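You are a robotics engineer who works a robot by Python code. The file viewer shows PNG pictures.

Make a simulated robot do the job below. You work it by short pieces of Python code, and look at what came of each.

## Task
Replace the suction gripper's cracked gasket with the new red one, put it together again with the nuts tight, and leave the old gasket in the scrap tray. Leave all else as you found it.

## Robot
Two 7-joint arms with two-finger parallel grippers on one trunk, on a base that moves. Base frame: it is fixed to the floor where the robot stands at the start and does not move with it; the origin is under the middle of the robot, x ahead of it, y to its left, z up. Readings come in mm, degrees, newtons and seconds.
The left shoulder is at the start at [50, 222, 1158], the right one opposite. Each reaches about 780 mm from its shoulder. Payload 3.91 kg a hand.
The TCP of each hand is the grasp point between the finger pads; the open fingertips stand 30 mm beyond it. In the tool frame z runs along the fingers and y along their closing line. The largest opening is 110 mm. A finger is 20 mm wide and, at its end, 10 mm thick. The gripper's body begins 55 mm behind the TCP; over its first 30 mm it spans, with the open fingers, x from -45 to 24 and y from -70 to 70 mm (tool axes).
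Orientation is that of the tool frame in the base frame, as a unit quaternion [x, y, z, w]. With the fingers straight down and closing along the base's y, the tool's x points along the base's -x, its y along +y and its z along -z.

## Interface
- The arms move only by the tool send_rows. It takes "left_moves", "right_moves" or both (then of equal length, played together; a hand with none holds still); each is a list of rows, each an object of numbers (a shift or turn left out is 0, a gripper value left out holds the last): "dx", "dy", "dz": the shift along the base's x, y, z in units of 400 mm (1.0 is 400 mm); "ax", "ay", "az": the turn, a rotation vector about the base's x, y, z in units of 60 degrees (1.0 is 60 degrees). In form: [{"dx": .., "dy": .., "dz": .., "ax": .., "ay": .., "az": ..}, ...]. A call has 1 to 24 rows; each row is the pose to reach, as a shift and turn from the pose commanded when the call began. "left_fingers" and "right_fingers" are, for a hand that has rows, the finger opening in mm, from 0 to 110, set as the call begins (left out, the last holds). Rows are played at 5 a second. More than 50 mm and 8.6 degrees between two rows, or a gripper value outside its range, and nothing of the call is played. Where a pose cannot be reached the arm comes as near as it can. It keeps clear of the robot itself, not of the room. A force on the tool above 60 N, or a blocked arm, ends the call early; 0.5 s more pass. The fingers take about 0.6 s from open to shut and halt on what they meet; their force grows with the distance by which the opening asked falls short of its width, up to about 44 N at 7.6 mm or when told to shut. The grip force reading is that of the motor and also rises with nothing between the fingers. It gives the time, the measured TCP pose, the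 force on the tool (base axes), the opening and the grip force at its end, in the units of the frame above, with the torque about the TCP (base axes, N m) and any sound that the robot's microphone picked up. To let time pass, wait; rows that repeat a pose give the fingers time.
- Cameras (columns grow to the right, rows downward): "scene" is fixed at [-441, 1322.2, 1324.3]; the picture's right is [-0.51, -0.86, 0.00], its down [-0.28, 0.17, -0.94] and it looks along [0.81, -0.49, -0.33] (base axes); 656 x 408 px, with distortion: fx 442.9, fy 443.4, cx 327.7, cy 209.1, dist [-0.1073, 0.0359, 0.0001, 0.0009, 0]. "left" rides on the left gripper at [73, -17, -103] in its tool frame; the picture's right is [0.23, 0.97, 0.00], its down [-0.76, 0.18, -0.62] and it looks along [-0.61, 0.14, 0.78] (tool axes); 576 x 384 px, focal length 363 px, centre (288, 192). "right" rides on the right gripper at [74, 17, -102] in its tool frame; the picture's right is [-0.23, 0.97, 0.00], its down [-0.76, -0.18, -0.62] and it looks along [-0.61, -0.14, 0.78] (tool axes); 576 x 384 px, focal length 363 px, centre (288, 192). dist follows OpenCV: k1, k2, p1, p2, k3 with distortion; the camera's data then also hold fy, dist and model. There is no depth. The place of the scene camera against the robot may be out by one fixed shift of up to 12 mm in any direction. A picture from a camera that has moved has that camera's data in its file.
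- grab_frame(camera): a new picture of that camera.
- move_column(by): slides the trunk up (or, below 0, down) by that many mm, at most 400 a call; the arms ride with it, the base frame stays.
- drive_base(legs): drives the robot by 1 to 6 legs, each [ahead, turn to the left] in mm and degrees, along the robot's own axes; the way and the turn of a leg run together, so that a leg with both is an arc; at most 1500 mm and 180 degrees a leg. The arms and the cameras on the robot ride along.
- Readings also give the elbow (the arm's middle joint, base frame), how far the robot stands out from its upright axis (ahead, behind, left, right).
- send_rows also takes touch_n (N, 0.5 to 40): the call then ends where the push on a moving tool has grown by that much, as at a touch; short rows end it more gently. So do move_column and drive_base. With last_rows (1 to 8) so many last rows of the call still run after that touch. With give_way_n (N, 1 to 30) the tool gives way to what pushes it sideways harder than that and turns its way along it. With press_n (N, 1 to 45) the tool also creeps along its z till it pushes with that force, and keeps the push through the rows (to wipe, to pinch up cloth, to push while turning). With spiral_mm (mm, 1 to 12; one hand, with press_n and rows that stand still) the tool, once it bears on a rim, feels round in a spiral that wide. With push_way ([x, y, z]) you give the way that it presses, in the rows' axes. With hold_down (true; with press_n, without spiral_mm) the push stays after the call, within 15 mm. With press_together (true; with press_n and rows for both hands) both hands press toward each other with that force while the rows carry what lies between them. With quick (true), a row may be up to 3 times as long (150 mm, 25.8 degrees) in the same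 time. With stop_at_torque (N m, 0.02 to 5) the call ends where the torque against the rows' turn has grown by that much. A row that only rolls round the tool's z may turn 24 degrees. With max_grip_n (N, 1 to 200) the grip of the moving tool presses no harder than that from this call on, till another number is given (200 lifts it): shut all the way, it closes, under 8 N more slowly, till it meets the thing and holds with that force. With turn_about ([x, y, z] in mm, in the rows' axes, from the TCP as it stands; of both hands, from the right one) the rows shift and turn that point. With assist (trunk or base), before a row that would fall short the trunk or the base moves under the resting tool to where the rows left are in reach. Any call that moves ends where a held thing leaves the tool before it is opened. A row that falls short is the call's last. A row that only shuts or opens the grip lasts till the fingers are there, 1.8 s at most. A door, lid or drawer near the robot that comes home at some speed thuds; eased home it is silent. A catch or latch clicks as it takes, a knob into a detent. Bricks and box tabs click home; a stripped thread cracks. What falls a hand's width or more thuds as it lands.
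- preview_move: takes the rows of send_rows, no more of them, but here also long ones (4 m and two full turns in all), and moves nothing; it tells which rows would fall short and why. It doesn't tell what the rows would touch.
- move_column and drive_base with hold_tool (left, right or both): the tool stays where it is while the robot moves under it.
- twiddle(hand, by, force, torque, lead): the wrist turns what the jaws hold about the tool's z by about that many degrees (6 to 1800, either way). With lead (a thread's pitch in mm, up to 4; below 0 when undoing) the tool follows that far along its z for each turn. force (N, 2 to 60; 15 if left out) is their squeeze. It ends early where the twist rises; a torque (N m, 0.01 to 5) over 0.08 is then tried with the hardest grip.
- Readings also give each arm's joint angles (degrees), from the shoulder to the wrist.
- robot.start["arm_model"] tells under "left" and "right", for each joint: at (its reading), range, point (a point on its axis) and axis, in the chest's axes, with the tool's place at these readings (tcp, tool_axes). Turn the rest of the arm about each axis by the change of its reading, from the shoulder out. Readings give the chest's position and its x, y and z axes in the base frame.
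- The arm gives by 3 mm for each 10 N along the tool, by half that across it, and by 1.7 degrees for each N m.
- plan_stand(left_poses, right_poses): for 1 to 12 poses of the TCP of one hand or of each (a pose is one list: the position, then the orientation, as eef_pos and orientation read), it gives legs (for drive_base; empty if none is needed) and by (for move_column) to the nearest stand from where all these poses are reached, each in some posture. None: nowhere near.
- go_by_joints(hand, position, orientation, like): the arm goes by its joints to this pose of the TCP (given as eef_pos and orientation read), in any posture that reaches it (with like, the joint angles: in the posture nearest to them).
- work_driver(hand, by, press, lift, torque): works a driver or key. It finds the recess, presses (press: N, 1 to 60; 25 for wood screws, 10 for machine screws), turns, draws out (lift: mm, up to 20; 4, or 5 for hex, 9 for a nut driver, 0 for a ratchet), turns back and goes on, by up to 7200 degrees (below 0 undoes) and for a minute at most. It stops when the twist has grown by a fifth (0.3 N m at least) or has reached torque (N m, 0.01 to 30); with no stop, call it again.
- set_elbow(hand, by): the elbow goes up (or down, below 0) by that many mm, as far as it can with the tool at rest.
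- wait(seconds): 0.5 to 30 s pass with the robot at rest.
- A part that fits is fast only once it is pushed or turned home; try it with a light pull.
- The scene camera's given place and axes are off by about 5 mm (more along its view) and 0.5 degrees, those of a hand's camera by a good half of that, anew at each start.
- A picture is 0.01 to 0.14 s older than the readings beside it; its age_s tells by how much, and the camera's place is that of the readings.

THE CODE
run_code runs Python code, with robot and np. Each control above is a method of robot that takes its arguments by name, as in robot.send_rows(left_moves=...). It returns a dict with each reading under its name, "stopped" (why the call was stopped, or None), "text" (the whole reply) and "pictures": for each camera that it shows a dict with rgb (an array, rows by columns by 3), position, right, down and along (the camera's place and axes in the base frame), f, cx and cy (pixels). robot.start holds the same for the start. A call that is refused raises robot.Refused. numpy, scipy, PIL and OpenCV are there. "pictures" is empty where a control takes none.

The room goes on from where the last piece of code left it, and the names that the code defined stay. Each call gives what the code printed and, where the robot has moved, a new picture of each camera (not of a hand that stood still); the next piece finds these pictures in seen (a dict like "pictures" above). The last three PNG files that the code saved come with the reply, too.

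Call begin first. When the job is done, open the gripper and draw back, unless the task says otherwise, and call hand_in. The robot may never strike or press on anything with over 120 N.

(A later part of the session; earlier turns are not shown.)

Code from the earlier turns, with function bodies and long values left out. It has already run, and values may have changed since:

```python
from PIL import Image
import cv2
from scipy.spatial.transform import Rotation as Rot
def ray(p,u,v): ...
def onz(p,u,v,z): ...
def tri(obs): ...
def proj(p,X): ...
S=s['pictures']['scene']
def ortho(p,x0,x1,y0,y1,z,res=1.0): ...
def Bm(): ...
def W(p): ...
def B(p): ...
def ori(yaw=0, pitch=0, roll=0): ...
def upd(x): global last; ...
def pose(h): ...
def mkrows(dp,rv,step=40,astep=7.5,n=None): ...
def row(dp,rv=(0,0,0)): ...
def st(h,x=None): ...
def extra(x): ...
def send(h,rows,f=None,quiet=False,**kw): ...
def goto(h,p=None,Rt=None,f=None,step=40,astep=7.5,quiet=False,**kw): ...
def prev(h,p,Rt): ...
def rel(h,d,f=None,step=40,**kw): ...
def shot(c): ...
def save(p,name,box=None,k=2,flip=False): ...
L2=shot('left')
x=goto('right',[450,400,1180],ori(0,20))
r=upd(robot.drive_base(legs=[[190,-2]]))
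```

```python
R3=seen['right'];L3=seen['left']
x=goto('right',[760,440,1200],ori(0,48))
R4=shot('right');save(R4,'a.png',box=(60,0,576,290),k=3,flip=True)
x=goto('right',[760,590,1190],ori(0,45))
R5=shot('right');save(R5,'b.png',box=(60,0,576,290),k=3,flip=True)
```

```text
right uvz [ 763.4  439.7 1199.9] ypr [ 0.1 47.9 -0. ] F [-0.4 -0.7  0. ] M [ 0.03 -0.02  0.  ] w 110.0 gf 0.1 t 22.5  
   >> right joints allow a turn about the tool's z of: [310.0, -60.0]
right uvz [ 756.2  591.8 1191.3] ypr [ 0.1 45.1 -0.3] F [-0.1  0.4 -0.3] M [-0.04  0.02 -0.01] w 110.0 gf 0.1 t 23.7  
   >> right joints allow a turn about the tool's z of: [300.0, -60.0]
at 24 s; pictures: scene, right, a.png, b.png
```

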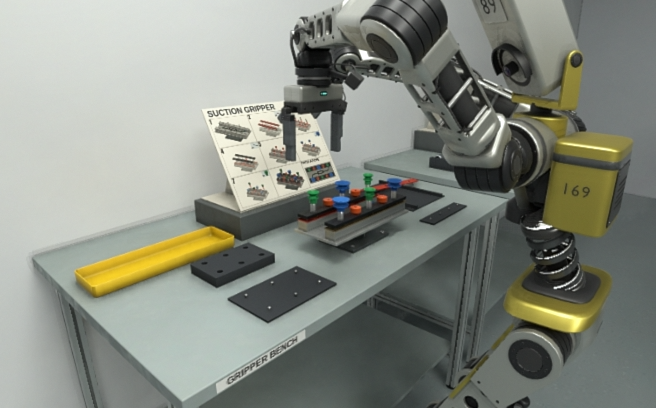

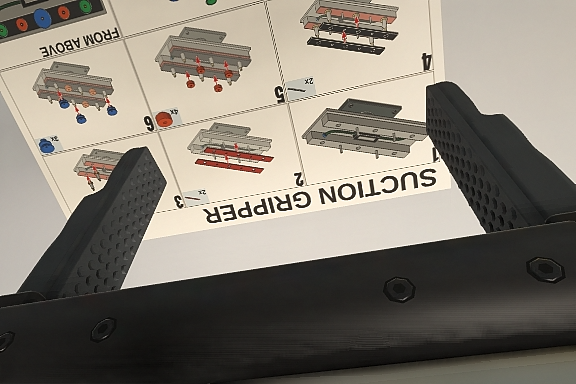

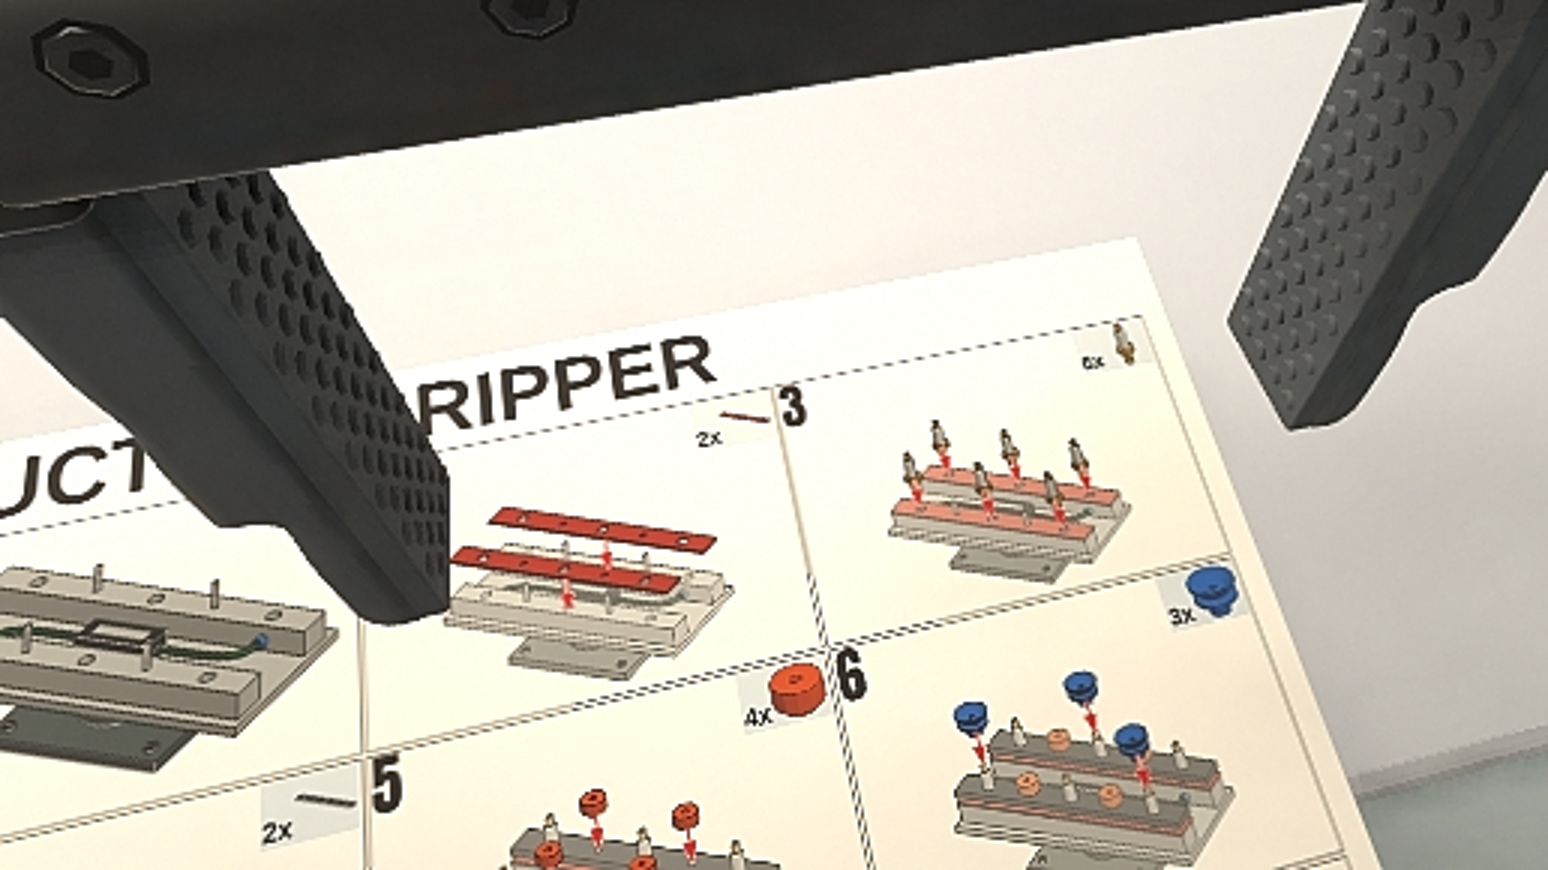

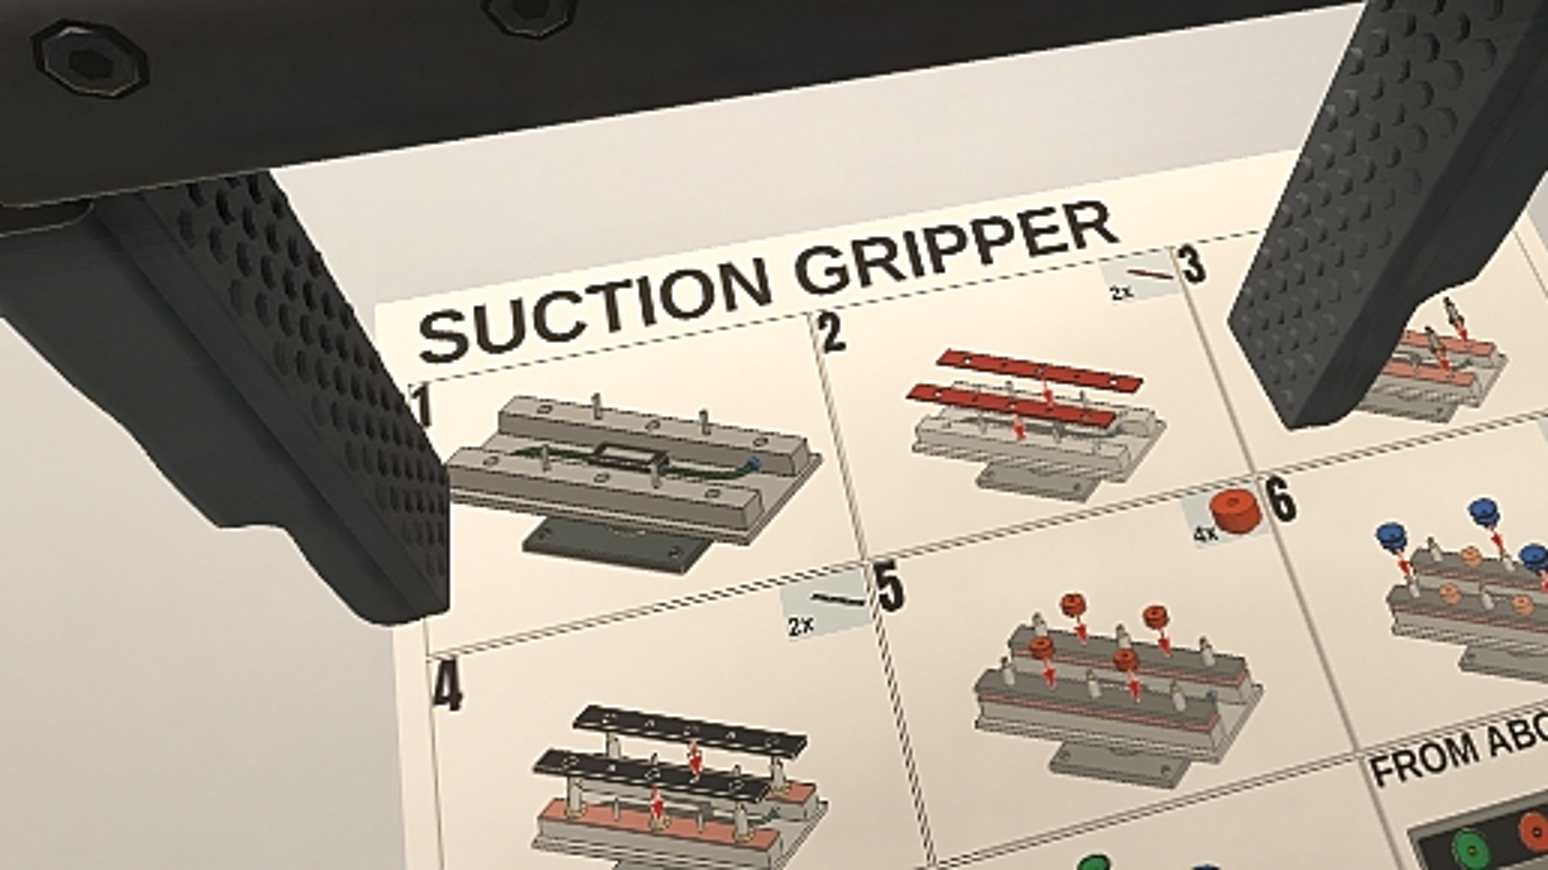

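```python
views={}
def look(h,name,p,Rt,f=None):
    x=goto(h,p,Rt,f=f)
    upd(robot.wait(seconds=0.5))
    q=shot(h);q['tcp'],q['R']=pose(h);q['hand']=h;views[name]=q;return q
x=goto('right',[620,500,1190],ori(0,10))
q=look('right','r1',[560,480,1130],ori(0,0));save(q,'a.png',box=(0,0,576,290),k=2.7)
q=look('right','r2',[600,400,1110],ori(45,0));save(q,'b.png',box=(0,0,576,290),k=2.7)
q=look('right','r3',[630,380,1110],ori(90,0));save(q,'c.png',box=(0,0,576,290),k=2.7)
```

```text
right uvz [ 621.8  498.4 1189.3] ypr [ 0.  10.4  0.4] F [-0.2 -0.3  0.3] M [0. 0. 0.] w 110.0 gf 0.0 t 25.2  
   >> right joints allow a turn about the tool's z of: [310.0, -60.0]
right uvz [ 558.2  480.6 1130.6] ypr [ 0.1 -0.1 -0.2] F [ 0.8 -0.6 -0.2] M [-0.03  0.02 -0.03] w 110.0 gf 0.0 t 26.2  
   >> right joints allow a turn about the tool's z of: [310.0, -70.0]
right uvz [ 600.7  400.8 1108.4] ypr [44.8 -0.3  0.3] F [ 1.   0.3 -0.2] M [ 0.02 -0.03 -0.02] w 110.0 gf 0.1 t 28.4  
   >> right joints allow a turn about the tool's z of: [360.0, -20.0]
right uvz [ 611.5  392.4 1108.7] ypr [63.2 -0.   0.2] F [ 0.9 -0.5  0. ] M [-0.01 -0.02  0.  ] w 110.0 gf 0.1 t 30.1  
   >> right hand out of reach, approached as far as the arm can: row 4 (row 4: joint 6, 7 at its end (1 is at the shoulder); short by 7.0 mm and 8.0 degrees) | right joints allow a turn about the tool's z of: [340.0, 0.0]
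at 31 s; pictures: scene, right, a.png, b.png, c.png
```

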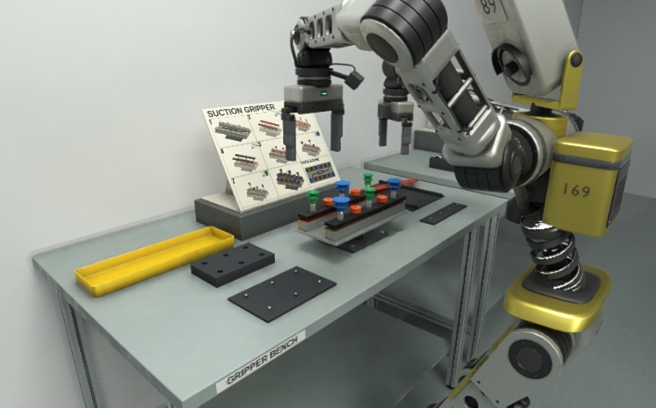

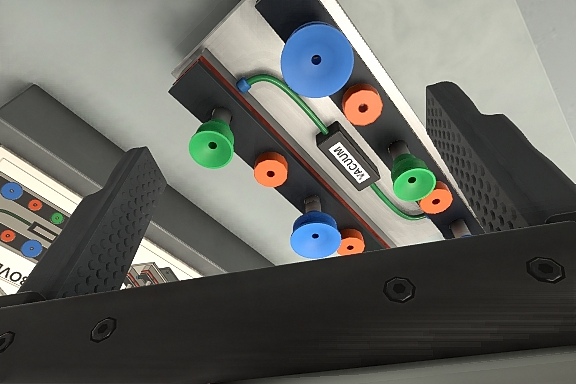

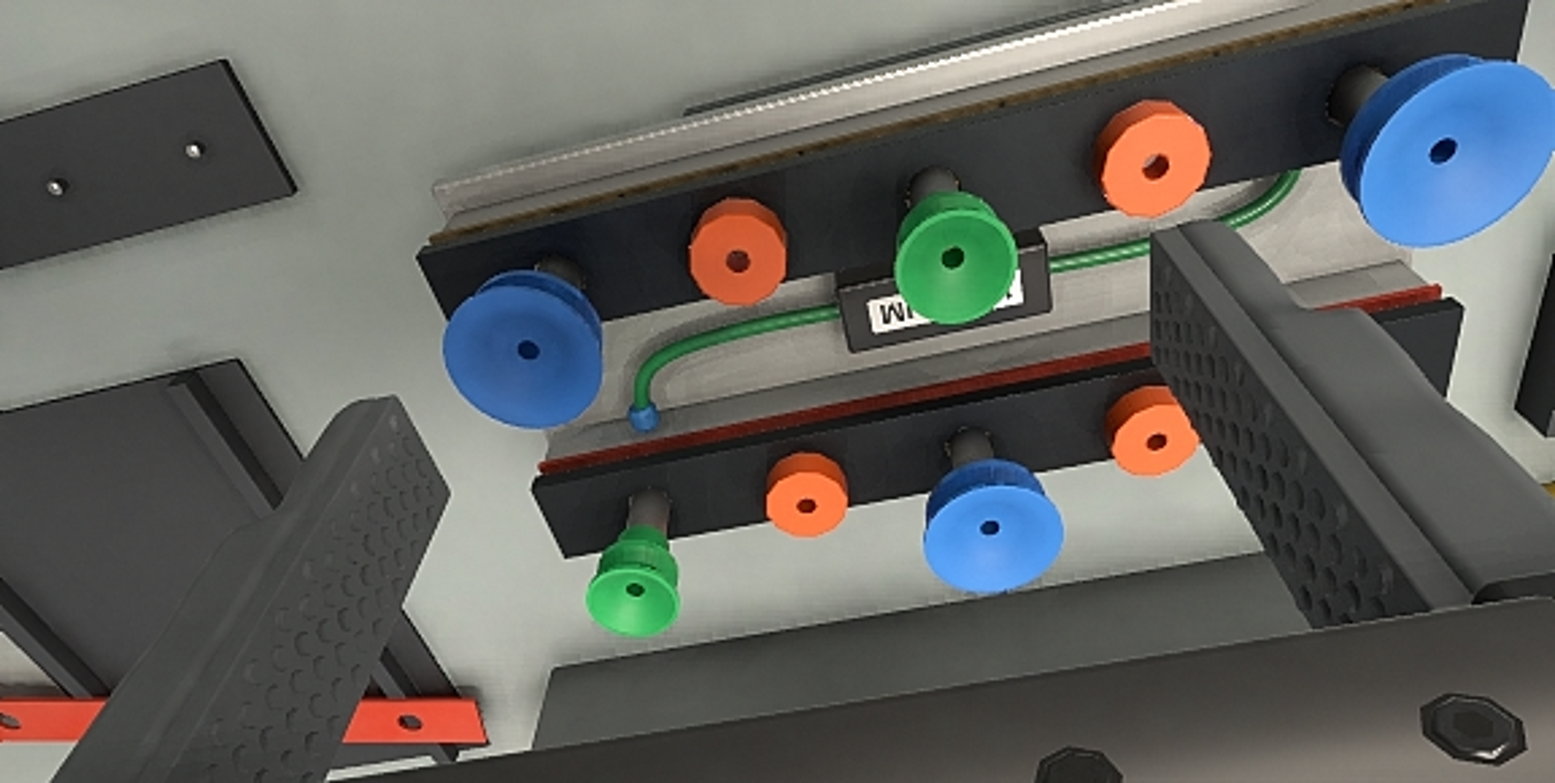

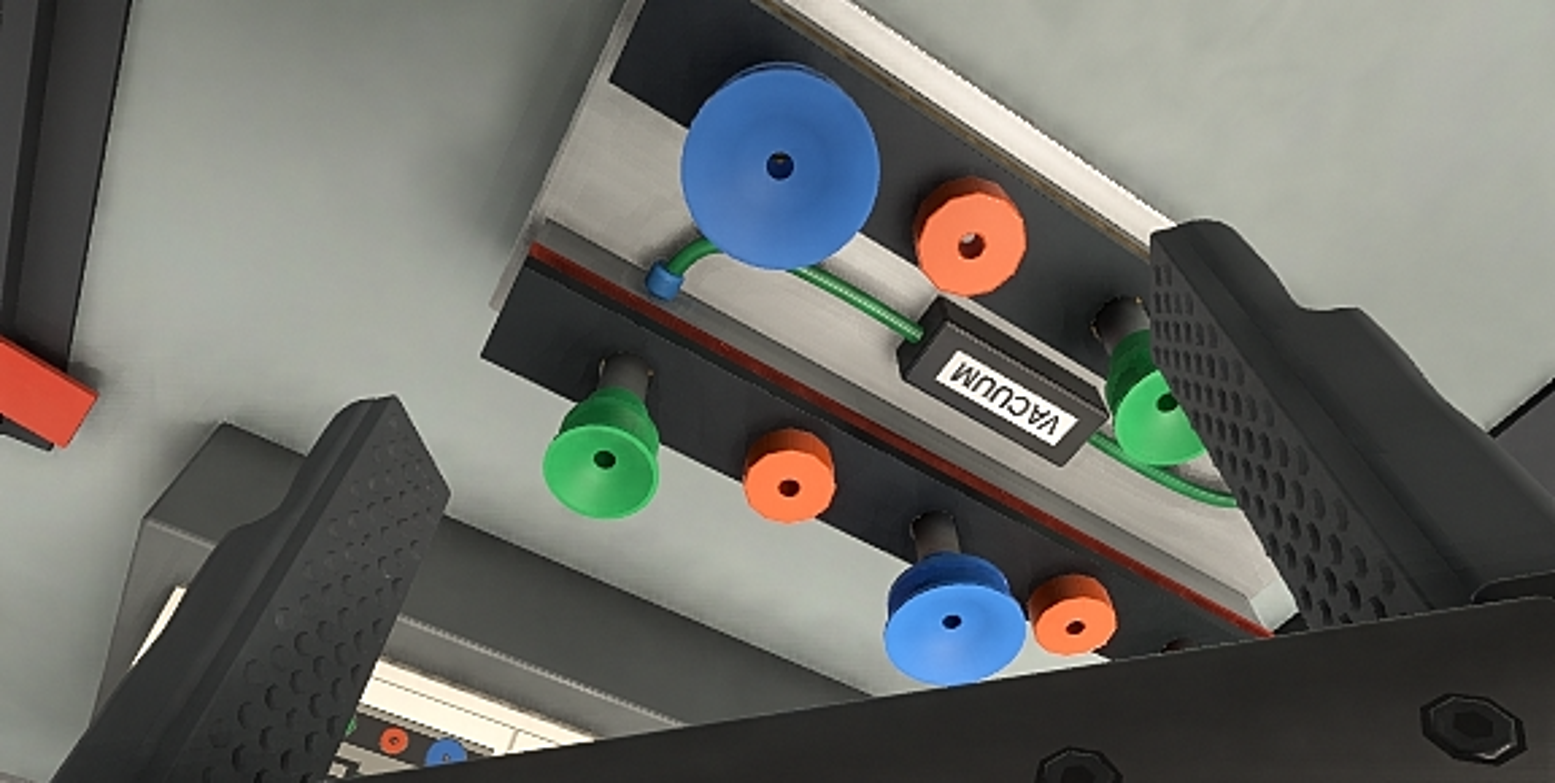

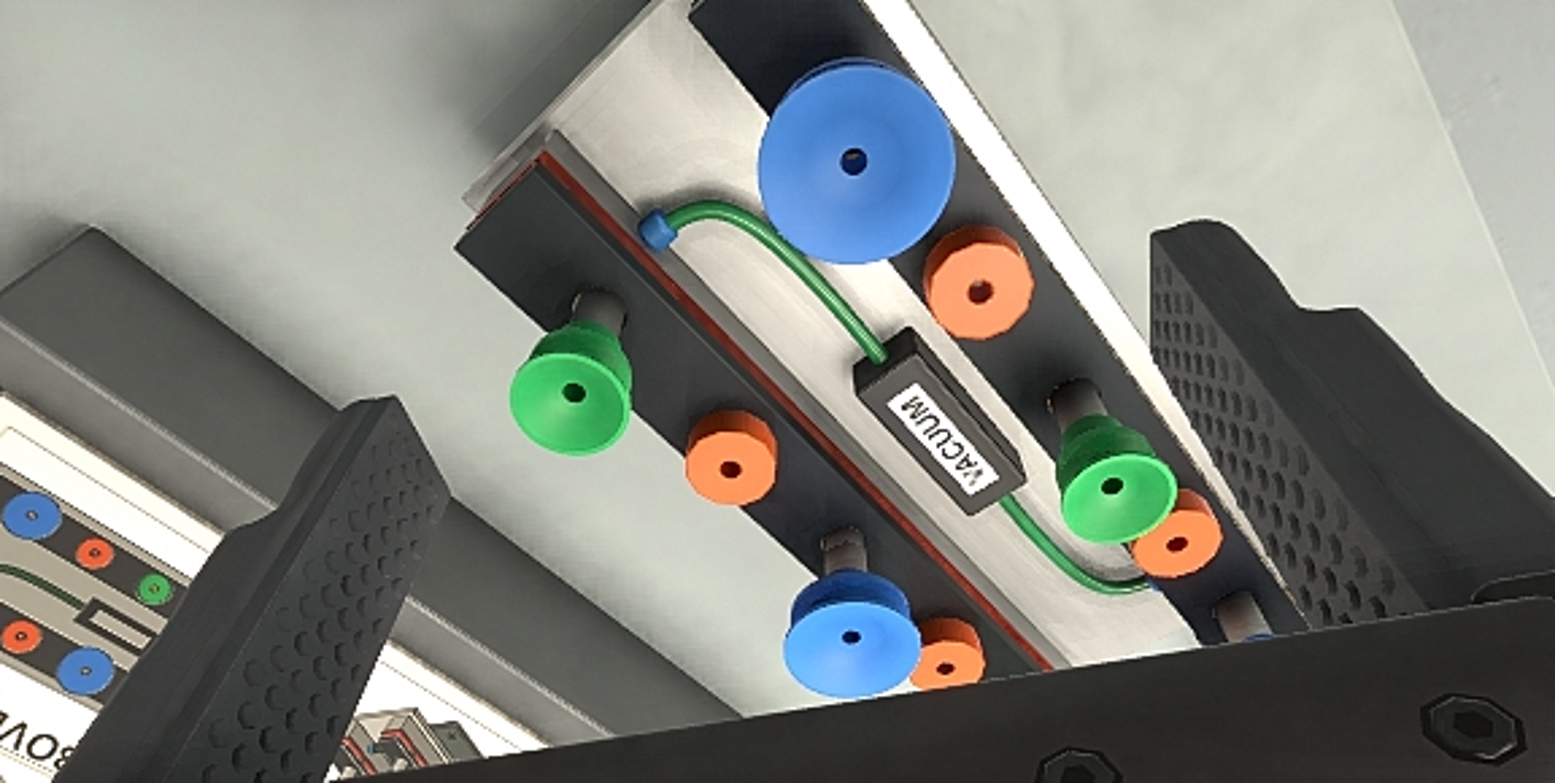

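```python
q=look('right','r4',[570,450,1110],ori(-10,0))
q=look('right','r5',[590,500,1110],ori(-50,0));save(q,'a.png',box=(0,0,576,290),k=2)
q=look('right','r6',[630,520,1110],ori(-95,0));save(q,'b.png',box=(0,0,576,290),k=2)
q=look('right','r7',[660,470,1120],ori(-150,0));save(q,'c.png',box=(0,0,576,290),k=2)
```

```text
right uvz [ 568.7  450.  1109.9] ypr [-10.2   0.2  -0.1] F [-0.6  0.4  0.1] M [-0.04 -0.02  0.01] w 110.0 gf 0.0 t 32.9  
   >> right joints allow a turn about the tool's z of: [300.0, -80.0]
right uvz [ 590.   501.5 1111.1] ypr [-50.5  -0.2  -0.2] F [ 0.1 -0.4  0.1] M [0.02 0.02 0.01] w 110.0 gf 0.0 t 35.1  
   >> right joints allow a turn about the tool's z of: [260.0, -120.0]
right uvz [ 632.1  517.4 1111.5] ypr [-95.    0.4  -0.3] F [ 0.3  0.5 -0.5] M [-0.02 -0.02  0.02] w 110.0 gf 0.2 t 37.3  
   >> right joints allow a turn about the tool's z of: [210.0, -150.0]
right uvz [ 656.5  470.7 1117.9] ypr [-150.1   -0.3   -0. ] F [-0.8 -0.6 -0.3] M [-0.   -0.01  0.  ] w 110.0 gf 0.1 t 39.8  
   >> right joints allow a turn about the tool's z of: [160.0, -200.0]
at 40 s; pictures: scene, right, a.png, b.png, c.png
```

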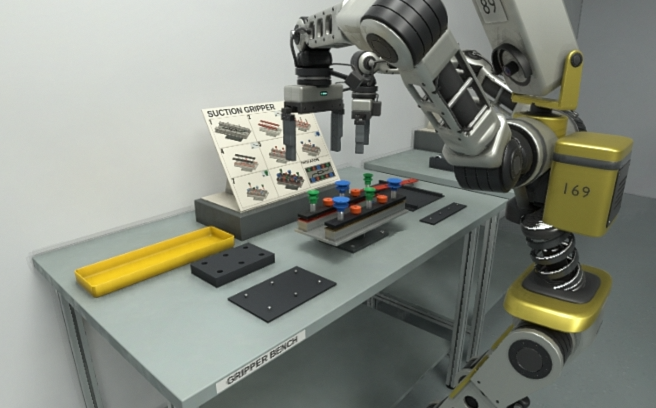

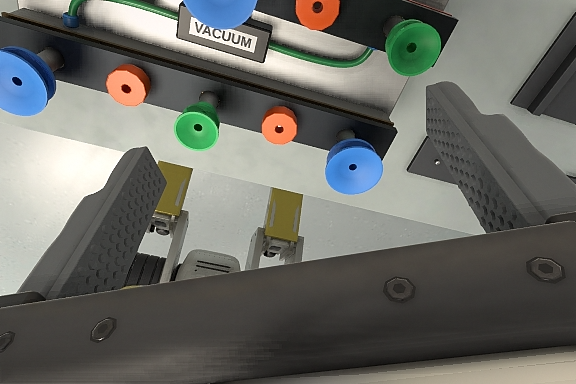

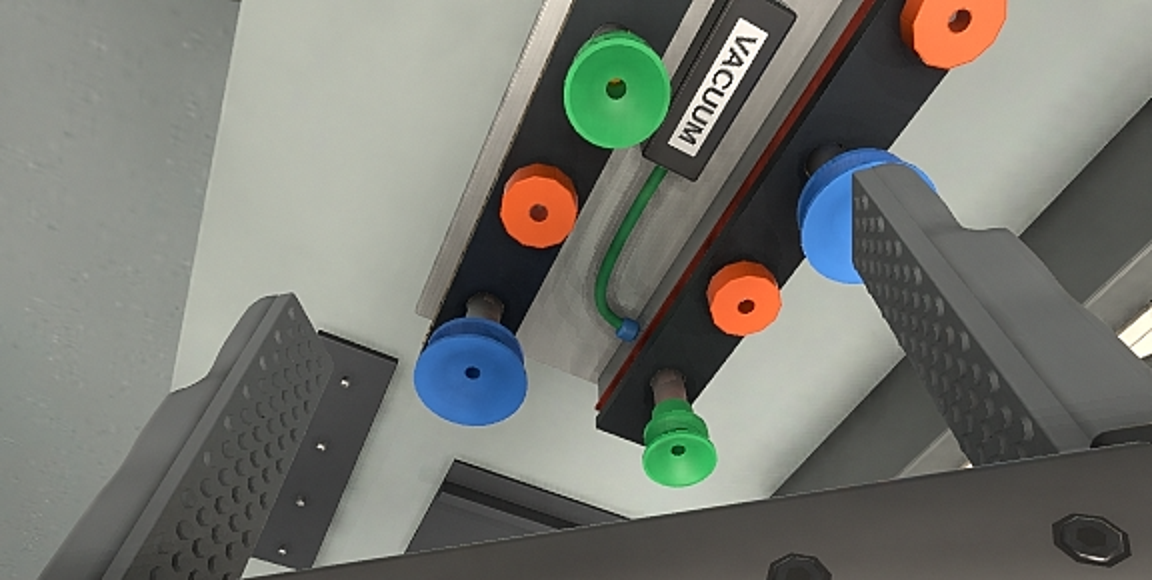

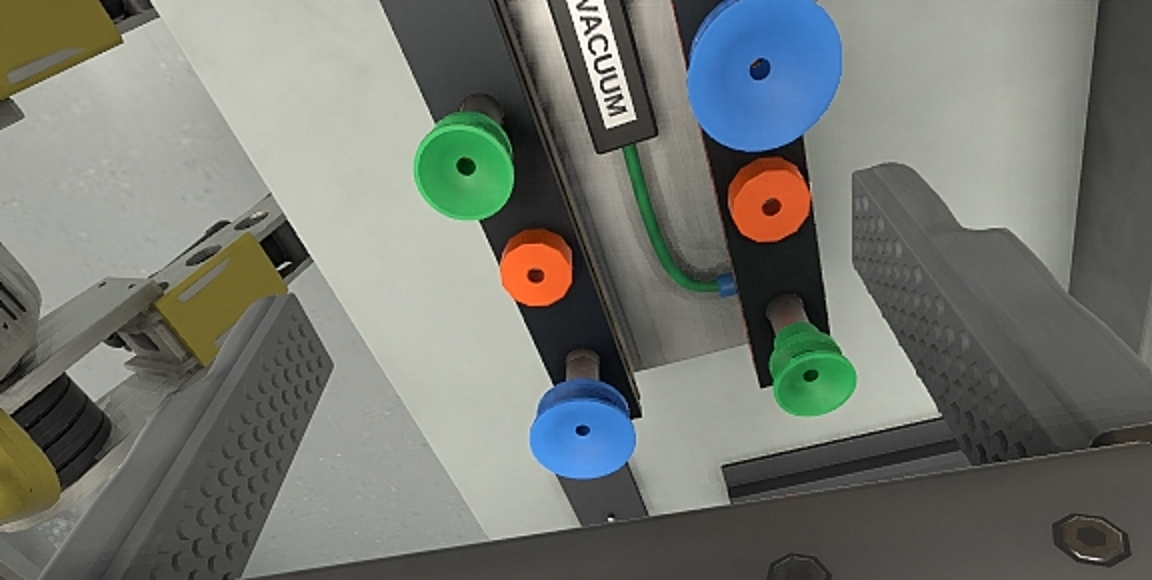

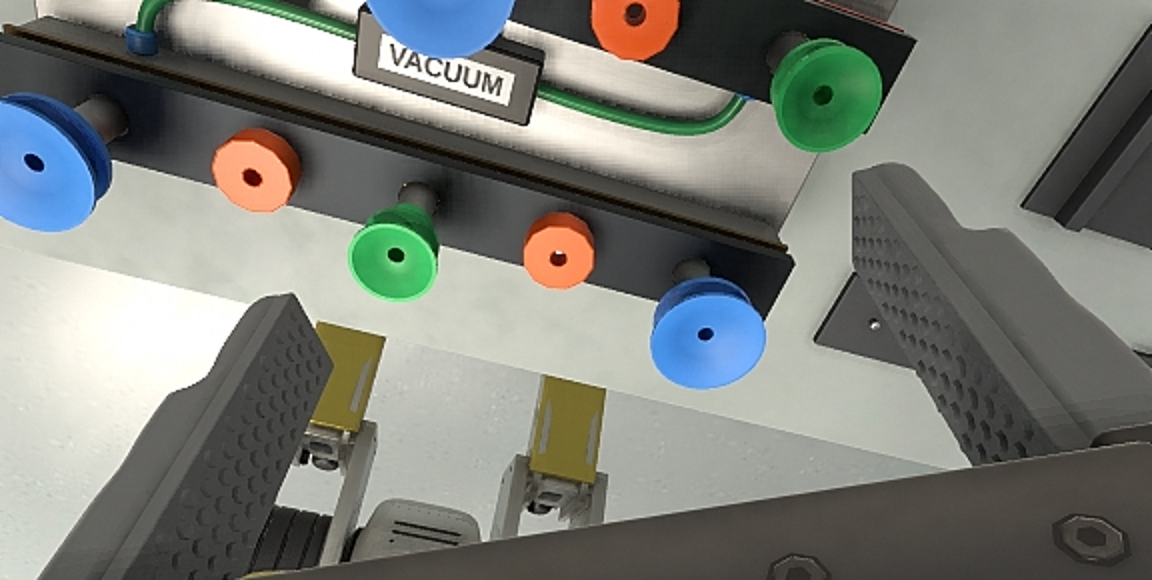

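```python
from scipy.optimize import least_squares
from scipy import ndimage as ndi
def blob(p,u,v,r=8,dark=True):
    im=p['rgb'].astype(float)
    u0,v0=int(round(u)),int(round(v))
    if u0-r<0 or v0-r<0 or u0+r>=im.shape[1]: return None
    w=im[v0-r:v0+r+1,u0-r:u0+r+1]
    yy,xx=np.mgrid[-r:r+1,-r:r+1];rr=np.hypot(xx,yy)
    ring=np.median(w[(rr>r-1.5)&(rr<=r+.5)],axis=0)
    c=np.argmax(ring);o=np.argmin(ring)
    g=w[...,c]-w[...,o];g0=ring[c]-ring[o]
    d=np.clip((g0*0.8-g)/(g0*0.4),0,1)*(rr<=r)
    lab,n=ndi.label(d>0.05)
    if n==0: return None
    k=1+np.argmax(ndi.sum(d,lab,range(1,n+1)));d=d*(lab==k)
    return u0+(d*xx).sum()/d.sum(),v0+(d*yy).sum()/d.sum(),d.sum()
raw={'r1':(2.7,dict(A0=(528,349),A1=(738,261),A2=(953,257),A3=(1156,166),A4=(1443,150),F0=(635,590),F1=(806,506),F2=(990,527),F3=(1157,441))),
'r2':(2.7,dict(A0=(780,166),A1=(971,245),F0=(604,459),F1=(789,487),F2=(951,621),F3=(1075,627))),
'r3':(2.7,dict(A0=(853,161),A1=(981,291),A2=(1112,485),A3=(1177,544),F0=(574,392),F1=(730,469),F2=(851,637),F3=(945,668))),
'r5':(2,dict(A0=(472,373),A1=(539,212),A2=(616,89),F0=(678,450),F1=(746,306),F3=(960,20))),
'r6':(2,dict(A0=(582,430),A1=(535,274),A2=(465,166),F0=(810,376),F1=(771,206),F2=(759,68))),
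'r7':(2,dict(A0=(705,334),A1=(558,258),A2=(396,255),A3=(252,177),A4=(33,162),F0=(822,95)))}
obs=[]
for vn,(k,d) in raw.items():
    for pn,(u,v) in d.items():
        b=blob(views[vn],u/k-.5,v/k-.5)
        if b: obs.append((vn,pn,b[0],b[1]))
def camfix(p,c):
    # c: 3 shift (tool axes), 3 rot (tool axes, deg), f scale
    Rm=p['R'].as_matrix();dR=Rm@Rot.from_rotvec(np.radians(c[3:6])).as_matrix()@Rm.T
    q=dict(p);q['position']=p['position']+Rm@c[:3]
    for k in ('right','down','along'): q[k]=dR@p[k]
    q['f']=p['f']*(1+c[6]/100);q['cx']=p['cx']-.5;q['cy']=p['cy']-.5
    return q
def bundle(obs,show=True):
    pn=sorted({o[1] for o in obs});hs=sorted({views[o[0]]['hand'] for o in obs})
    X0=[tri([(views[a],u,v) for a,b,u,v in obs if b==n])[0] for n in pn]
    def res(z):
        C={h:z[7*i:7*i+7] for i,h in enumerate(hs)};X=z[7*len(hs):].reshape(-1,3)
        cams={vn:camfix(views[vn],C[views[vn]['hand']]) for vn in {o[0] for o in obs}}
        rr=[proj(cams[a],X[pn.index(b)])-[u,v] for a,b,u,v in obs]
        return np.concatenate([np.ravel(rr)/0.5]+[C[h]/[3,3,3,.4,.4,.4,.3] for h in hs])
    sol=least_squares(res,np.concatenate([np.zeros(7*len(hs)),np.ravel(X0)]),loss='soft_l1')
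    z=sol.x;C={h:z[7*i:7*i+7] for i,h in enumerate(hs)};X=z[7*len(hs):].reshape(-1,3)
    rr=res(z)[:2*len(obs)].reshape(-1,2)*0.5
    if show:
        for h in hs: print(h,np.array2string(C[h],precision=2))
        print('rms',np.sqrt((rr**2).mean()))
        for vn in sorted({o[0] for o in obs}): print(vn,' '.join('%s(%.1f,%.1f)'%(o[1],*e) for o,e in zip(obs,rr) if o[0]==vn))
        for n,x in zip(pn,X): print(n,B(x))
    return C,dict(zip(pn,X))
CAL,PT=bundle(obs)
```

```text
right [-3.22  1.96  0.96  0.36  0.58  0.02 -0.04]
rms 0.5532197964064978
r1 A0(0.6,-1.2) A1(0.5,-0.9) A2(0.4,-1.0) A3(-0.1,-0.6) A4(-0.3,-0.1) F0(0.1,-0.4) F1(0.3,-0.8) F2(0.4,-0.7) F3(0.1,-0.8)
r2 A0(0.7,-0.2) A1(0.4,-0.2) F0(0.8,-0.2) F1(0.6,-0.2) F2(0.6,-0.1) F3(0.6,0.0)
r3 A0(-1.2,0.0) A1(-1.3,0.0) A2(-0.7,-0.1) A3(-0.7,0.6) F0(-1.0,-0.1) F1(-1.1,-0.0) F2(-1.2,0.1) F3(-1.0,0.1)
r5 A0(0.0,0.7) A1(0.2,0.4) A2(0.1,0.2) F0(0.3,1.4) F1(0.5,0.5) F3(0.0,0.3)
r6 A0(0.3,0.6) A1(0.3,0.5) A2(0.1,0.6) F0(-0.1,0.9) F1(-0.1,0.2) F2(0.2,0.3)
r7 A0(-0.2,-0.1) A1(-0.3,0.0) A2(-1.0,0.0) A3(-0.0,0.1) A4(-0.3,0.0) F0(-0.5,-0.3)
A0 [596.7 400.9 995.1]
A1 [596.2 458.5 966.9]
A2 [595.7 516.  995.8]
A3 [595.2 573.2 967.5]
A4 [595.2 630.  996.4]
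F0 [686.4 401.7 995.6]
F1 [686.2 459.4 966.7]
F2 [686.  516.8 994.7]
F3 [685.3 574.3 966.4]
at 40 s; pictures: none, as the robot has not moved
```

```python
x=goto('right',[560,450,1130],ori(0,0))
q=look('right','r8',[500,440,1010],ori(0,40));save(q,'a.png',box=(0,0,576,290),k=2.7,flip=True)
x=goto('right',[500,400,1100],ori(0,10))
q=look('right','r9',[520,200,1040],ori(0,0));save(q,'b.png',box=(0,0,576,290),k=2.7)
q=look('right','r10',[700,190,1080],ori(0,0));save(q,'c.png',box=(0,0,576,290),k=2.7)
```

```text
right uvz [ 562.7  449.5 1130.6] ypr [0.1 0.2 0.3] F [ 0.4  0.7 -0.2] M [0.01 0.01 0.  ] w 110.0 gf 0.1 t 44.6  
   >> right joints allow a turn about the tool's z of: [310.0, -70.0]
right uvz [ 499.   439.3 1010.2] ypr [-0.4 40.1  0.1] F [-0.5  0.5 -0.4] M [-0.03 -0.01 -0.03] w 110.0 gf 0.0 t 46.3  
   >> right joints allow a turn about the tool's z of: [240.0, -130.0]
right uvz [ 501.   401.2 1100.4] ypr [-0.1 10.   0.2] F [-0.1  0.9  0.6] M [-0.03  0.01  0.  ] w 110.0 gf 0.0 t 48.1  
   >> right joints allow a turn about the tool's z of: [300.0, -80.0]
right uvz [ 518.7  201.8 1039.2] ypr [ 0.1 -0.1 -0.1] F [-0.9 -0.3  1.2] M [0.   0.   0.03] w 110.0 gf 0.1 t 49.7  
   >> right joints allow a turn about the tool's z of: [300.0, -40.0]
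right uvz [ 699.1  190.7 1081.2] ypr [-0.  -0.1 -0.1] F [0.3 0.3 0.2] M [ 0.01 -0.    0.  ] w 110.0 gf 0.1 t 51.6  
   >> right joints allow a turn about the tool's z of: [320.0, -20.0]
at 52 s; pictures: scene, right, a.png, b.png, c.png
```

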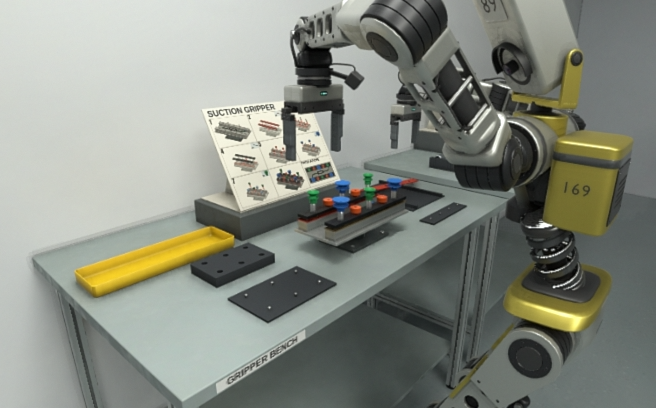

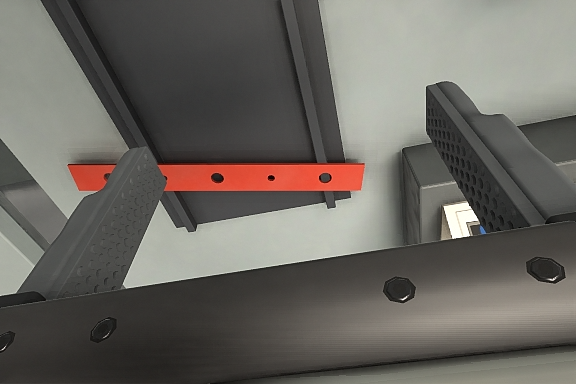

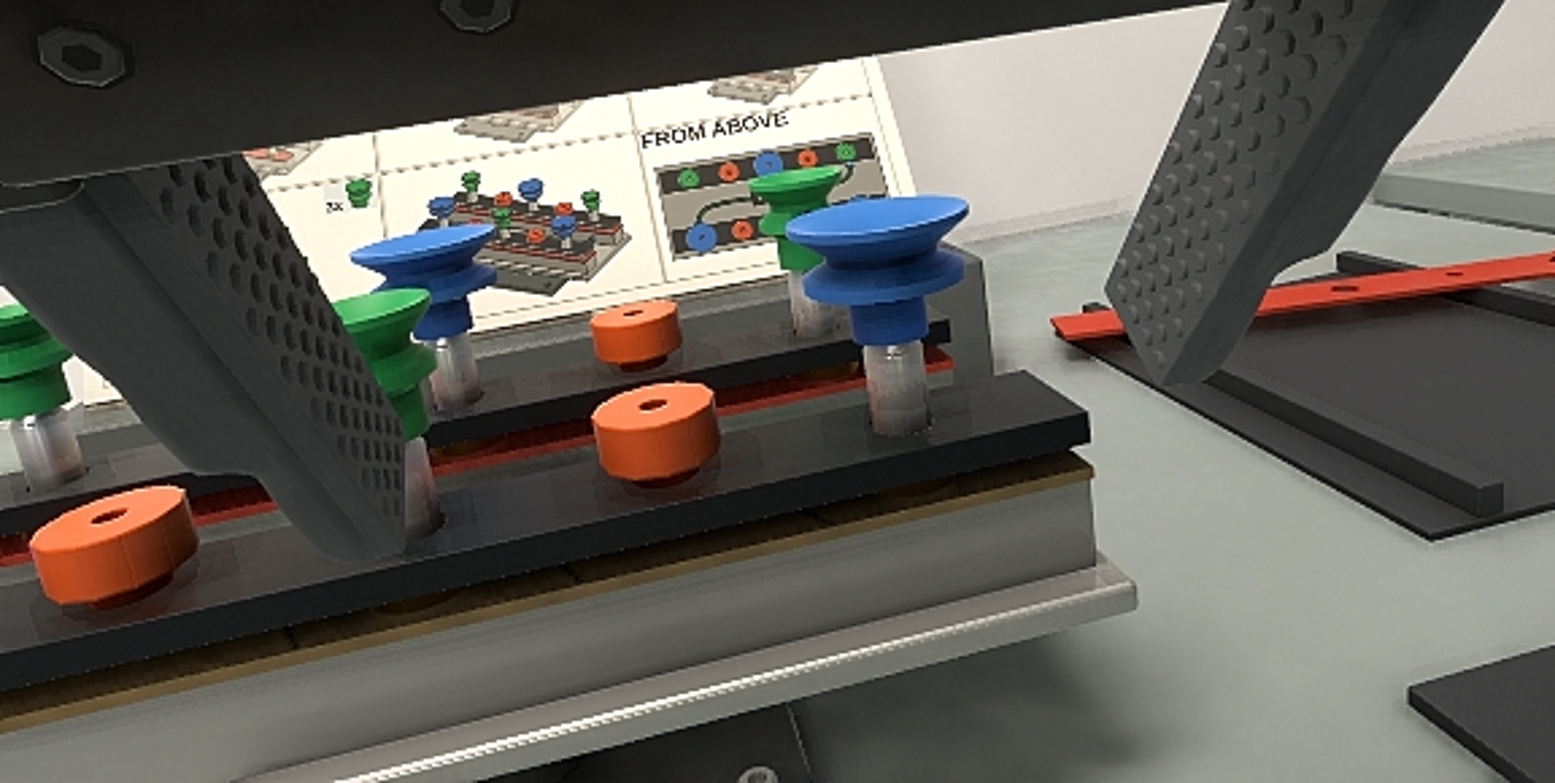

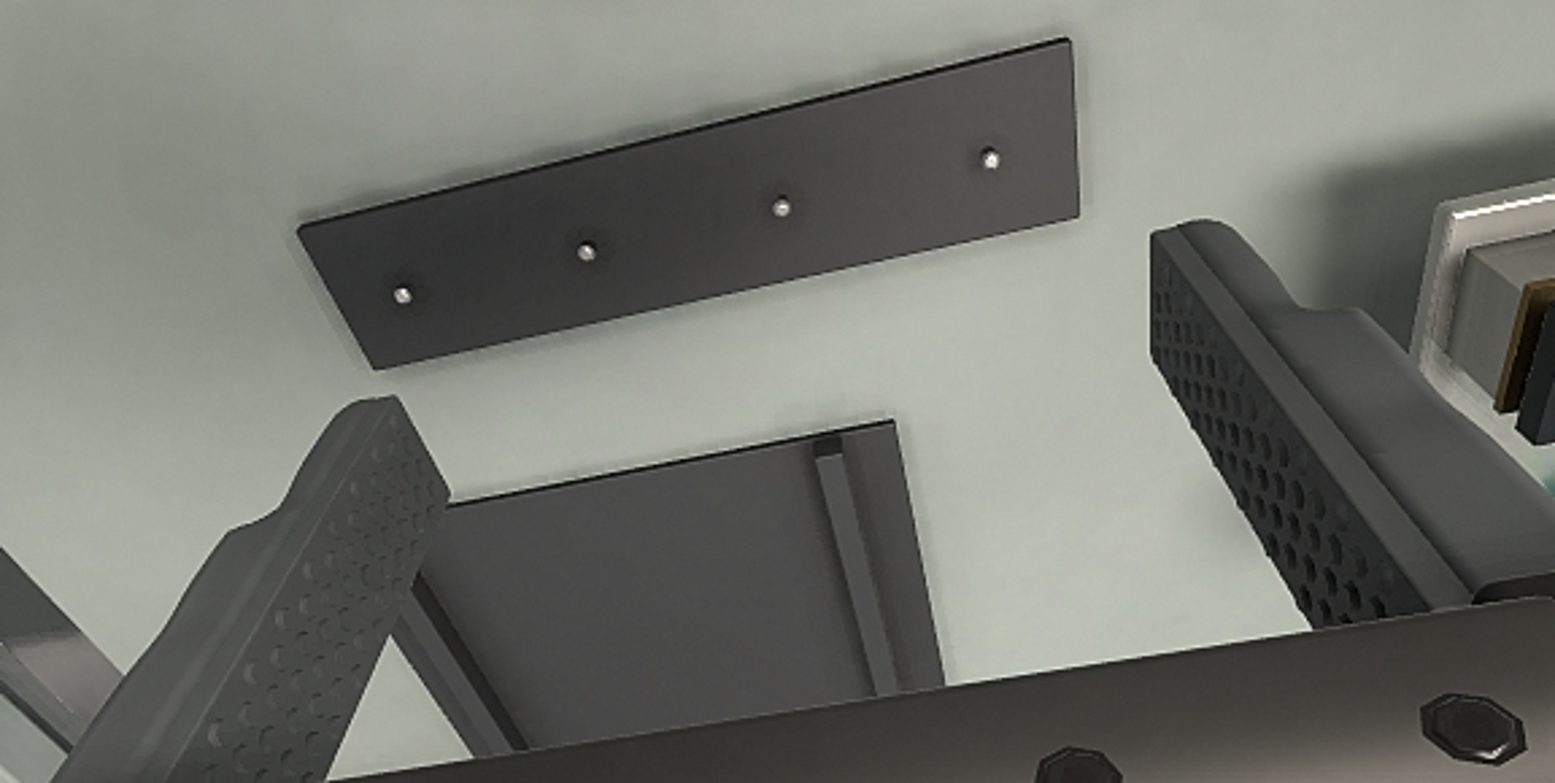

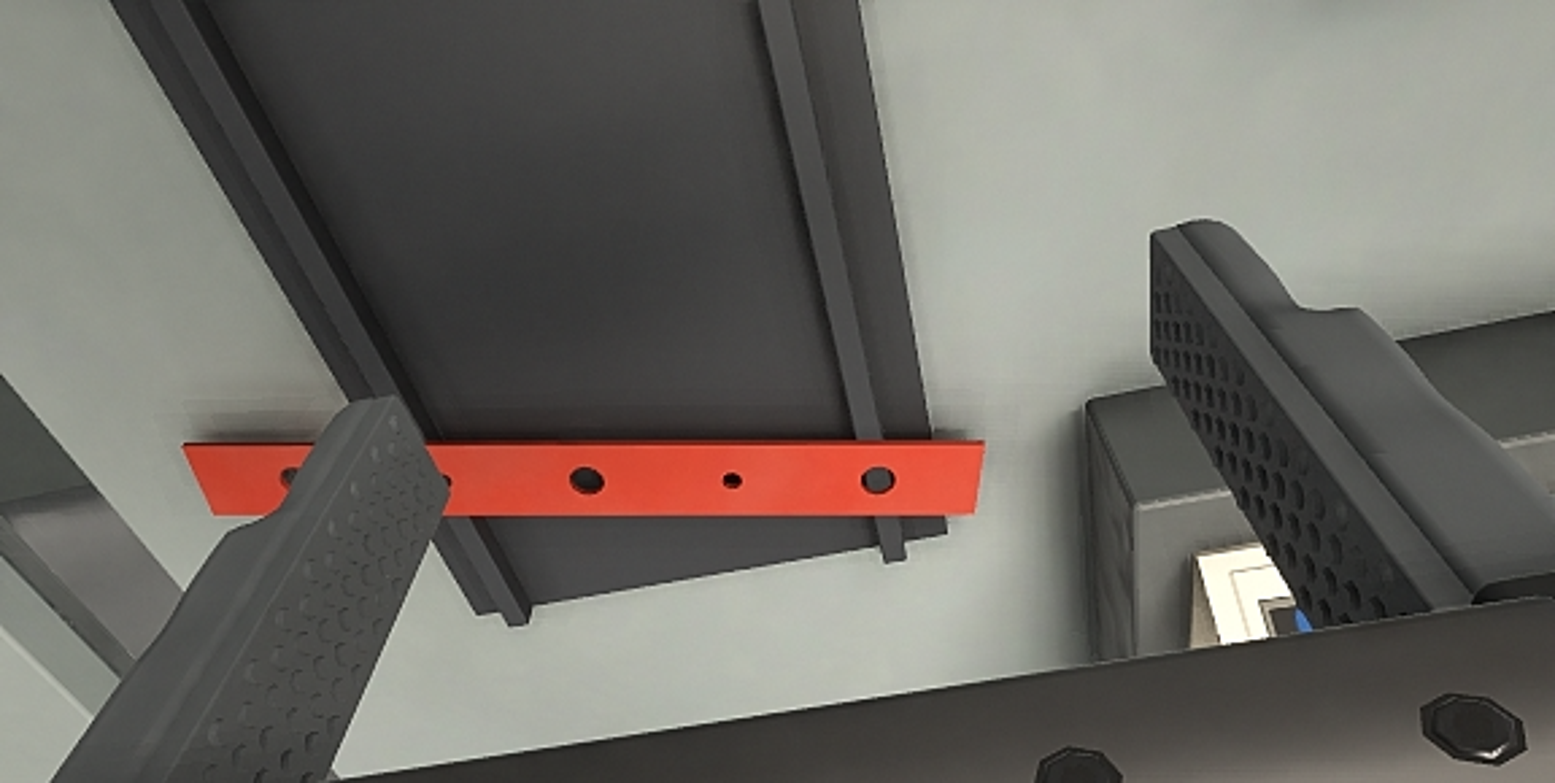

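```python
from PIL import ImageDraw
def cam(p):
    if isinstance(p,str): p=views[p]
    if 'hand' in p and p['hand'] in CAL: return camfix(p,CAL[p['hand']])
    return p
def projN(p,P):
    d=P-p['position'];w=d@p['along'];x=d@p['right']/w;y=d@p['down']/w
    if p.get('dist') is not None:
        k1,k2,p1,p2,k3=p['dist'];r2=x*x+y*y;k=1+k1*r2+k2*r2*r2
        x,y=x*k,y*k
    u=p['cx']+p['f']*x;v=p['cy']+p.get('fy',p['f'])*y
    u[w<=0]=-10
    return u,v
def rect(p,plane,val,a,b,k=6,grid=10,name=None,marks=(),gain=1.0):
    # plane 'z': cols = v descending (a), rows = u descending (b); plane 'u': cols v desc, rows z desc ; plane 'v': cols u asc, rows z desc
    p=cam(p)
    aa=np.arange(a[1],a[0],-1/k) if plane!='v' else np.arange(a[0],a[1],1/k)
    bb=np.arange(b[1],b[0],-1/k)
    Bb,Aa=np.meshgrid(bb,aa,indexing='ij');V=np.full_like(Aa,val)
    P={'z':(Bb,Aa,V),'u':(V,Aa,Bb),'v':(Aa,V,Bb)}[plane]
    P=np.stack(P,-1).reshape(-1,3)@Bm().T
    u,v=projN(p,P)
    img=cv2.remap(p['rgb'],u.reshape(Aa.shape).astype(np.float32),v.reshape(Aa.shape).astype(np.float32),cv2.INTER_CUBIC)
    if gain!=1: img=(255*(img/255.)**(1/gain)).astype(np.uint8)
    im=Image.fromarray(img);dr=ImageDraw.Draw(im,'RGBA')
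    ca=lambda t:(a[1]-t)*k if plane!='v' else (t-a[0])*k
    cb=lambda t:(b[1]-t)*k
    if grid:
        for t in np.arange(np.ceil(a[0]/grid)*grid,a[1],grid):
            dr.line([(ca(t),0),(ca(t),im.height)],fill=(0,255,255,60));dr.text((ca(t)+2,2),'%d'%t,fill=(255,255,0,255))
        for t in np.arange(np.ceil(b[0]/grid)*grid,b[1],grid):
            dr.line([(0,cb(t)),(im.width,cb(t))],fill=(0,255,255,60));dr.text((2,cb(t)+1),'%d'%t,fill=(255,255,0,255))
    for m in marks:
        x,y=ca(m[0]),cb(m[1]);dr.line([(x-6,y),(x+6,y)],fill=(255,0,255,255));dr.line([(x,y-6),(x,y+6)],fill=(255,0,255,255))
        if len(m)>2: dr.ellipse([x-m[2]*k,y-m[2]*k,x+m[2]*k,y+m[2]*k],outline=(255,0,255,200))
    if name: im.save(name)
    return im
rect('r8','u',596.3,(350,500),(900,1020),k=9,name='a.png',gain=1.3)
rect('r8','u',578,(350,500),(880,1000),k=9,name='b.png',gain=1.3)
rect('r1','z',950,(340,690),(560,720),k=4.5,name='c.png',gain=1.3)
```

```text
at 52 s; pictures: a.png, b.png, c.png
```

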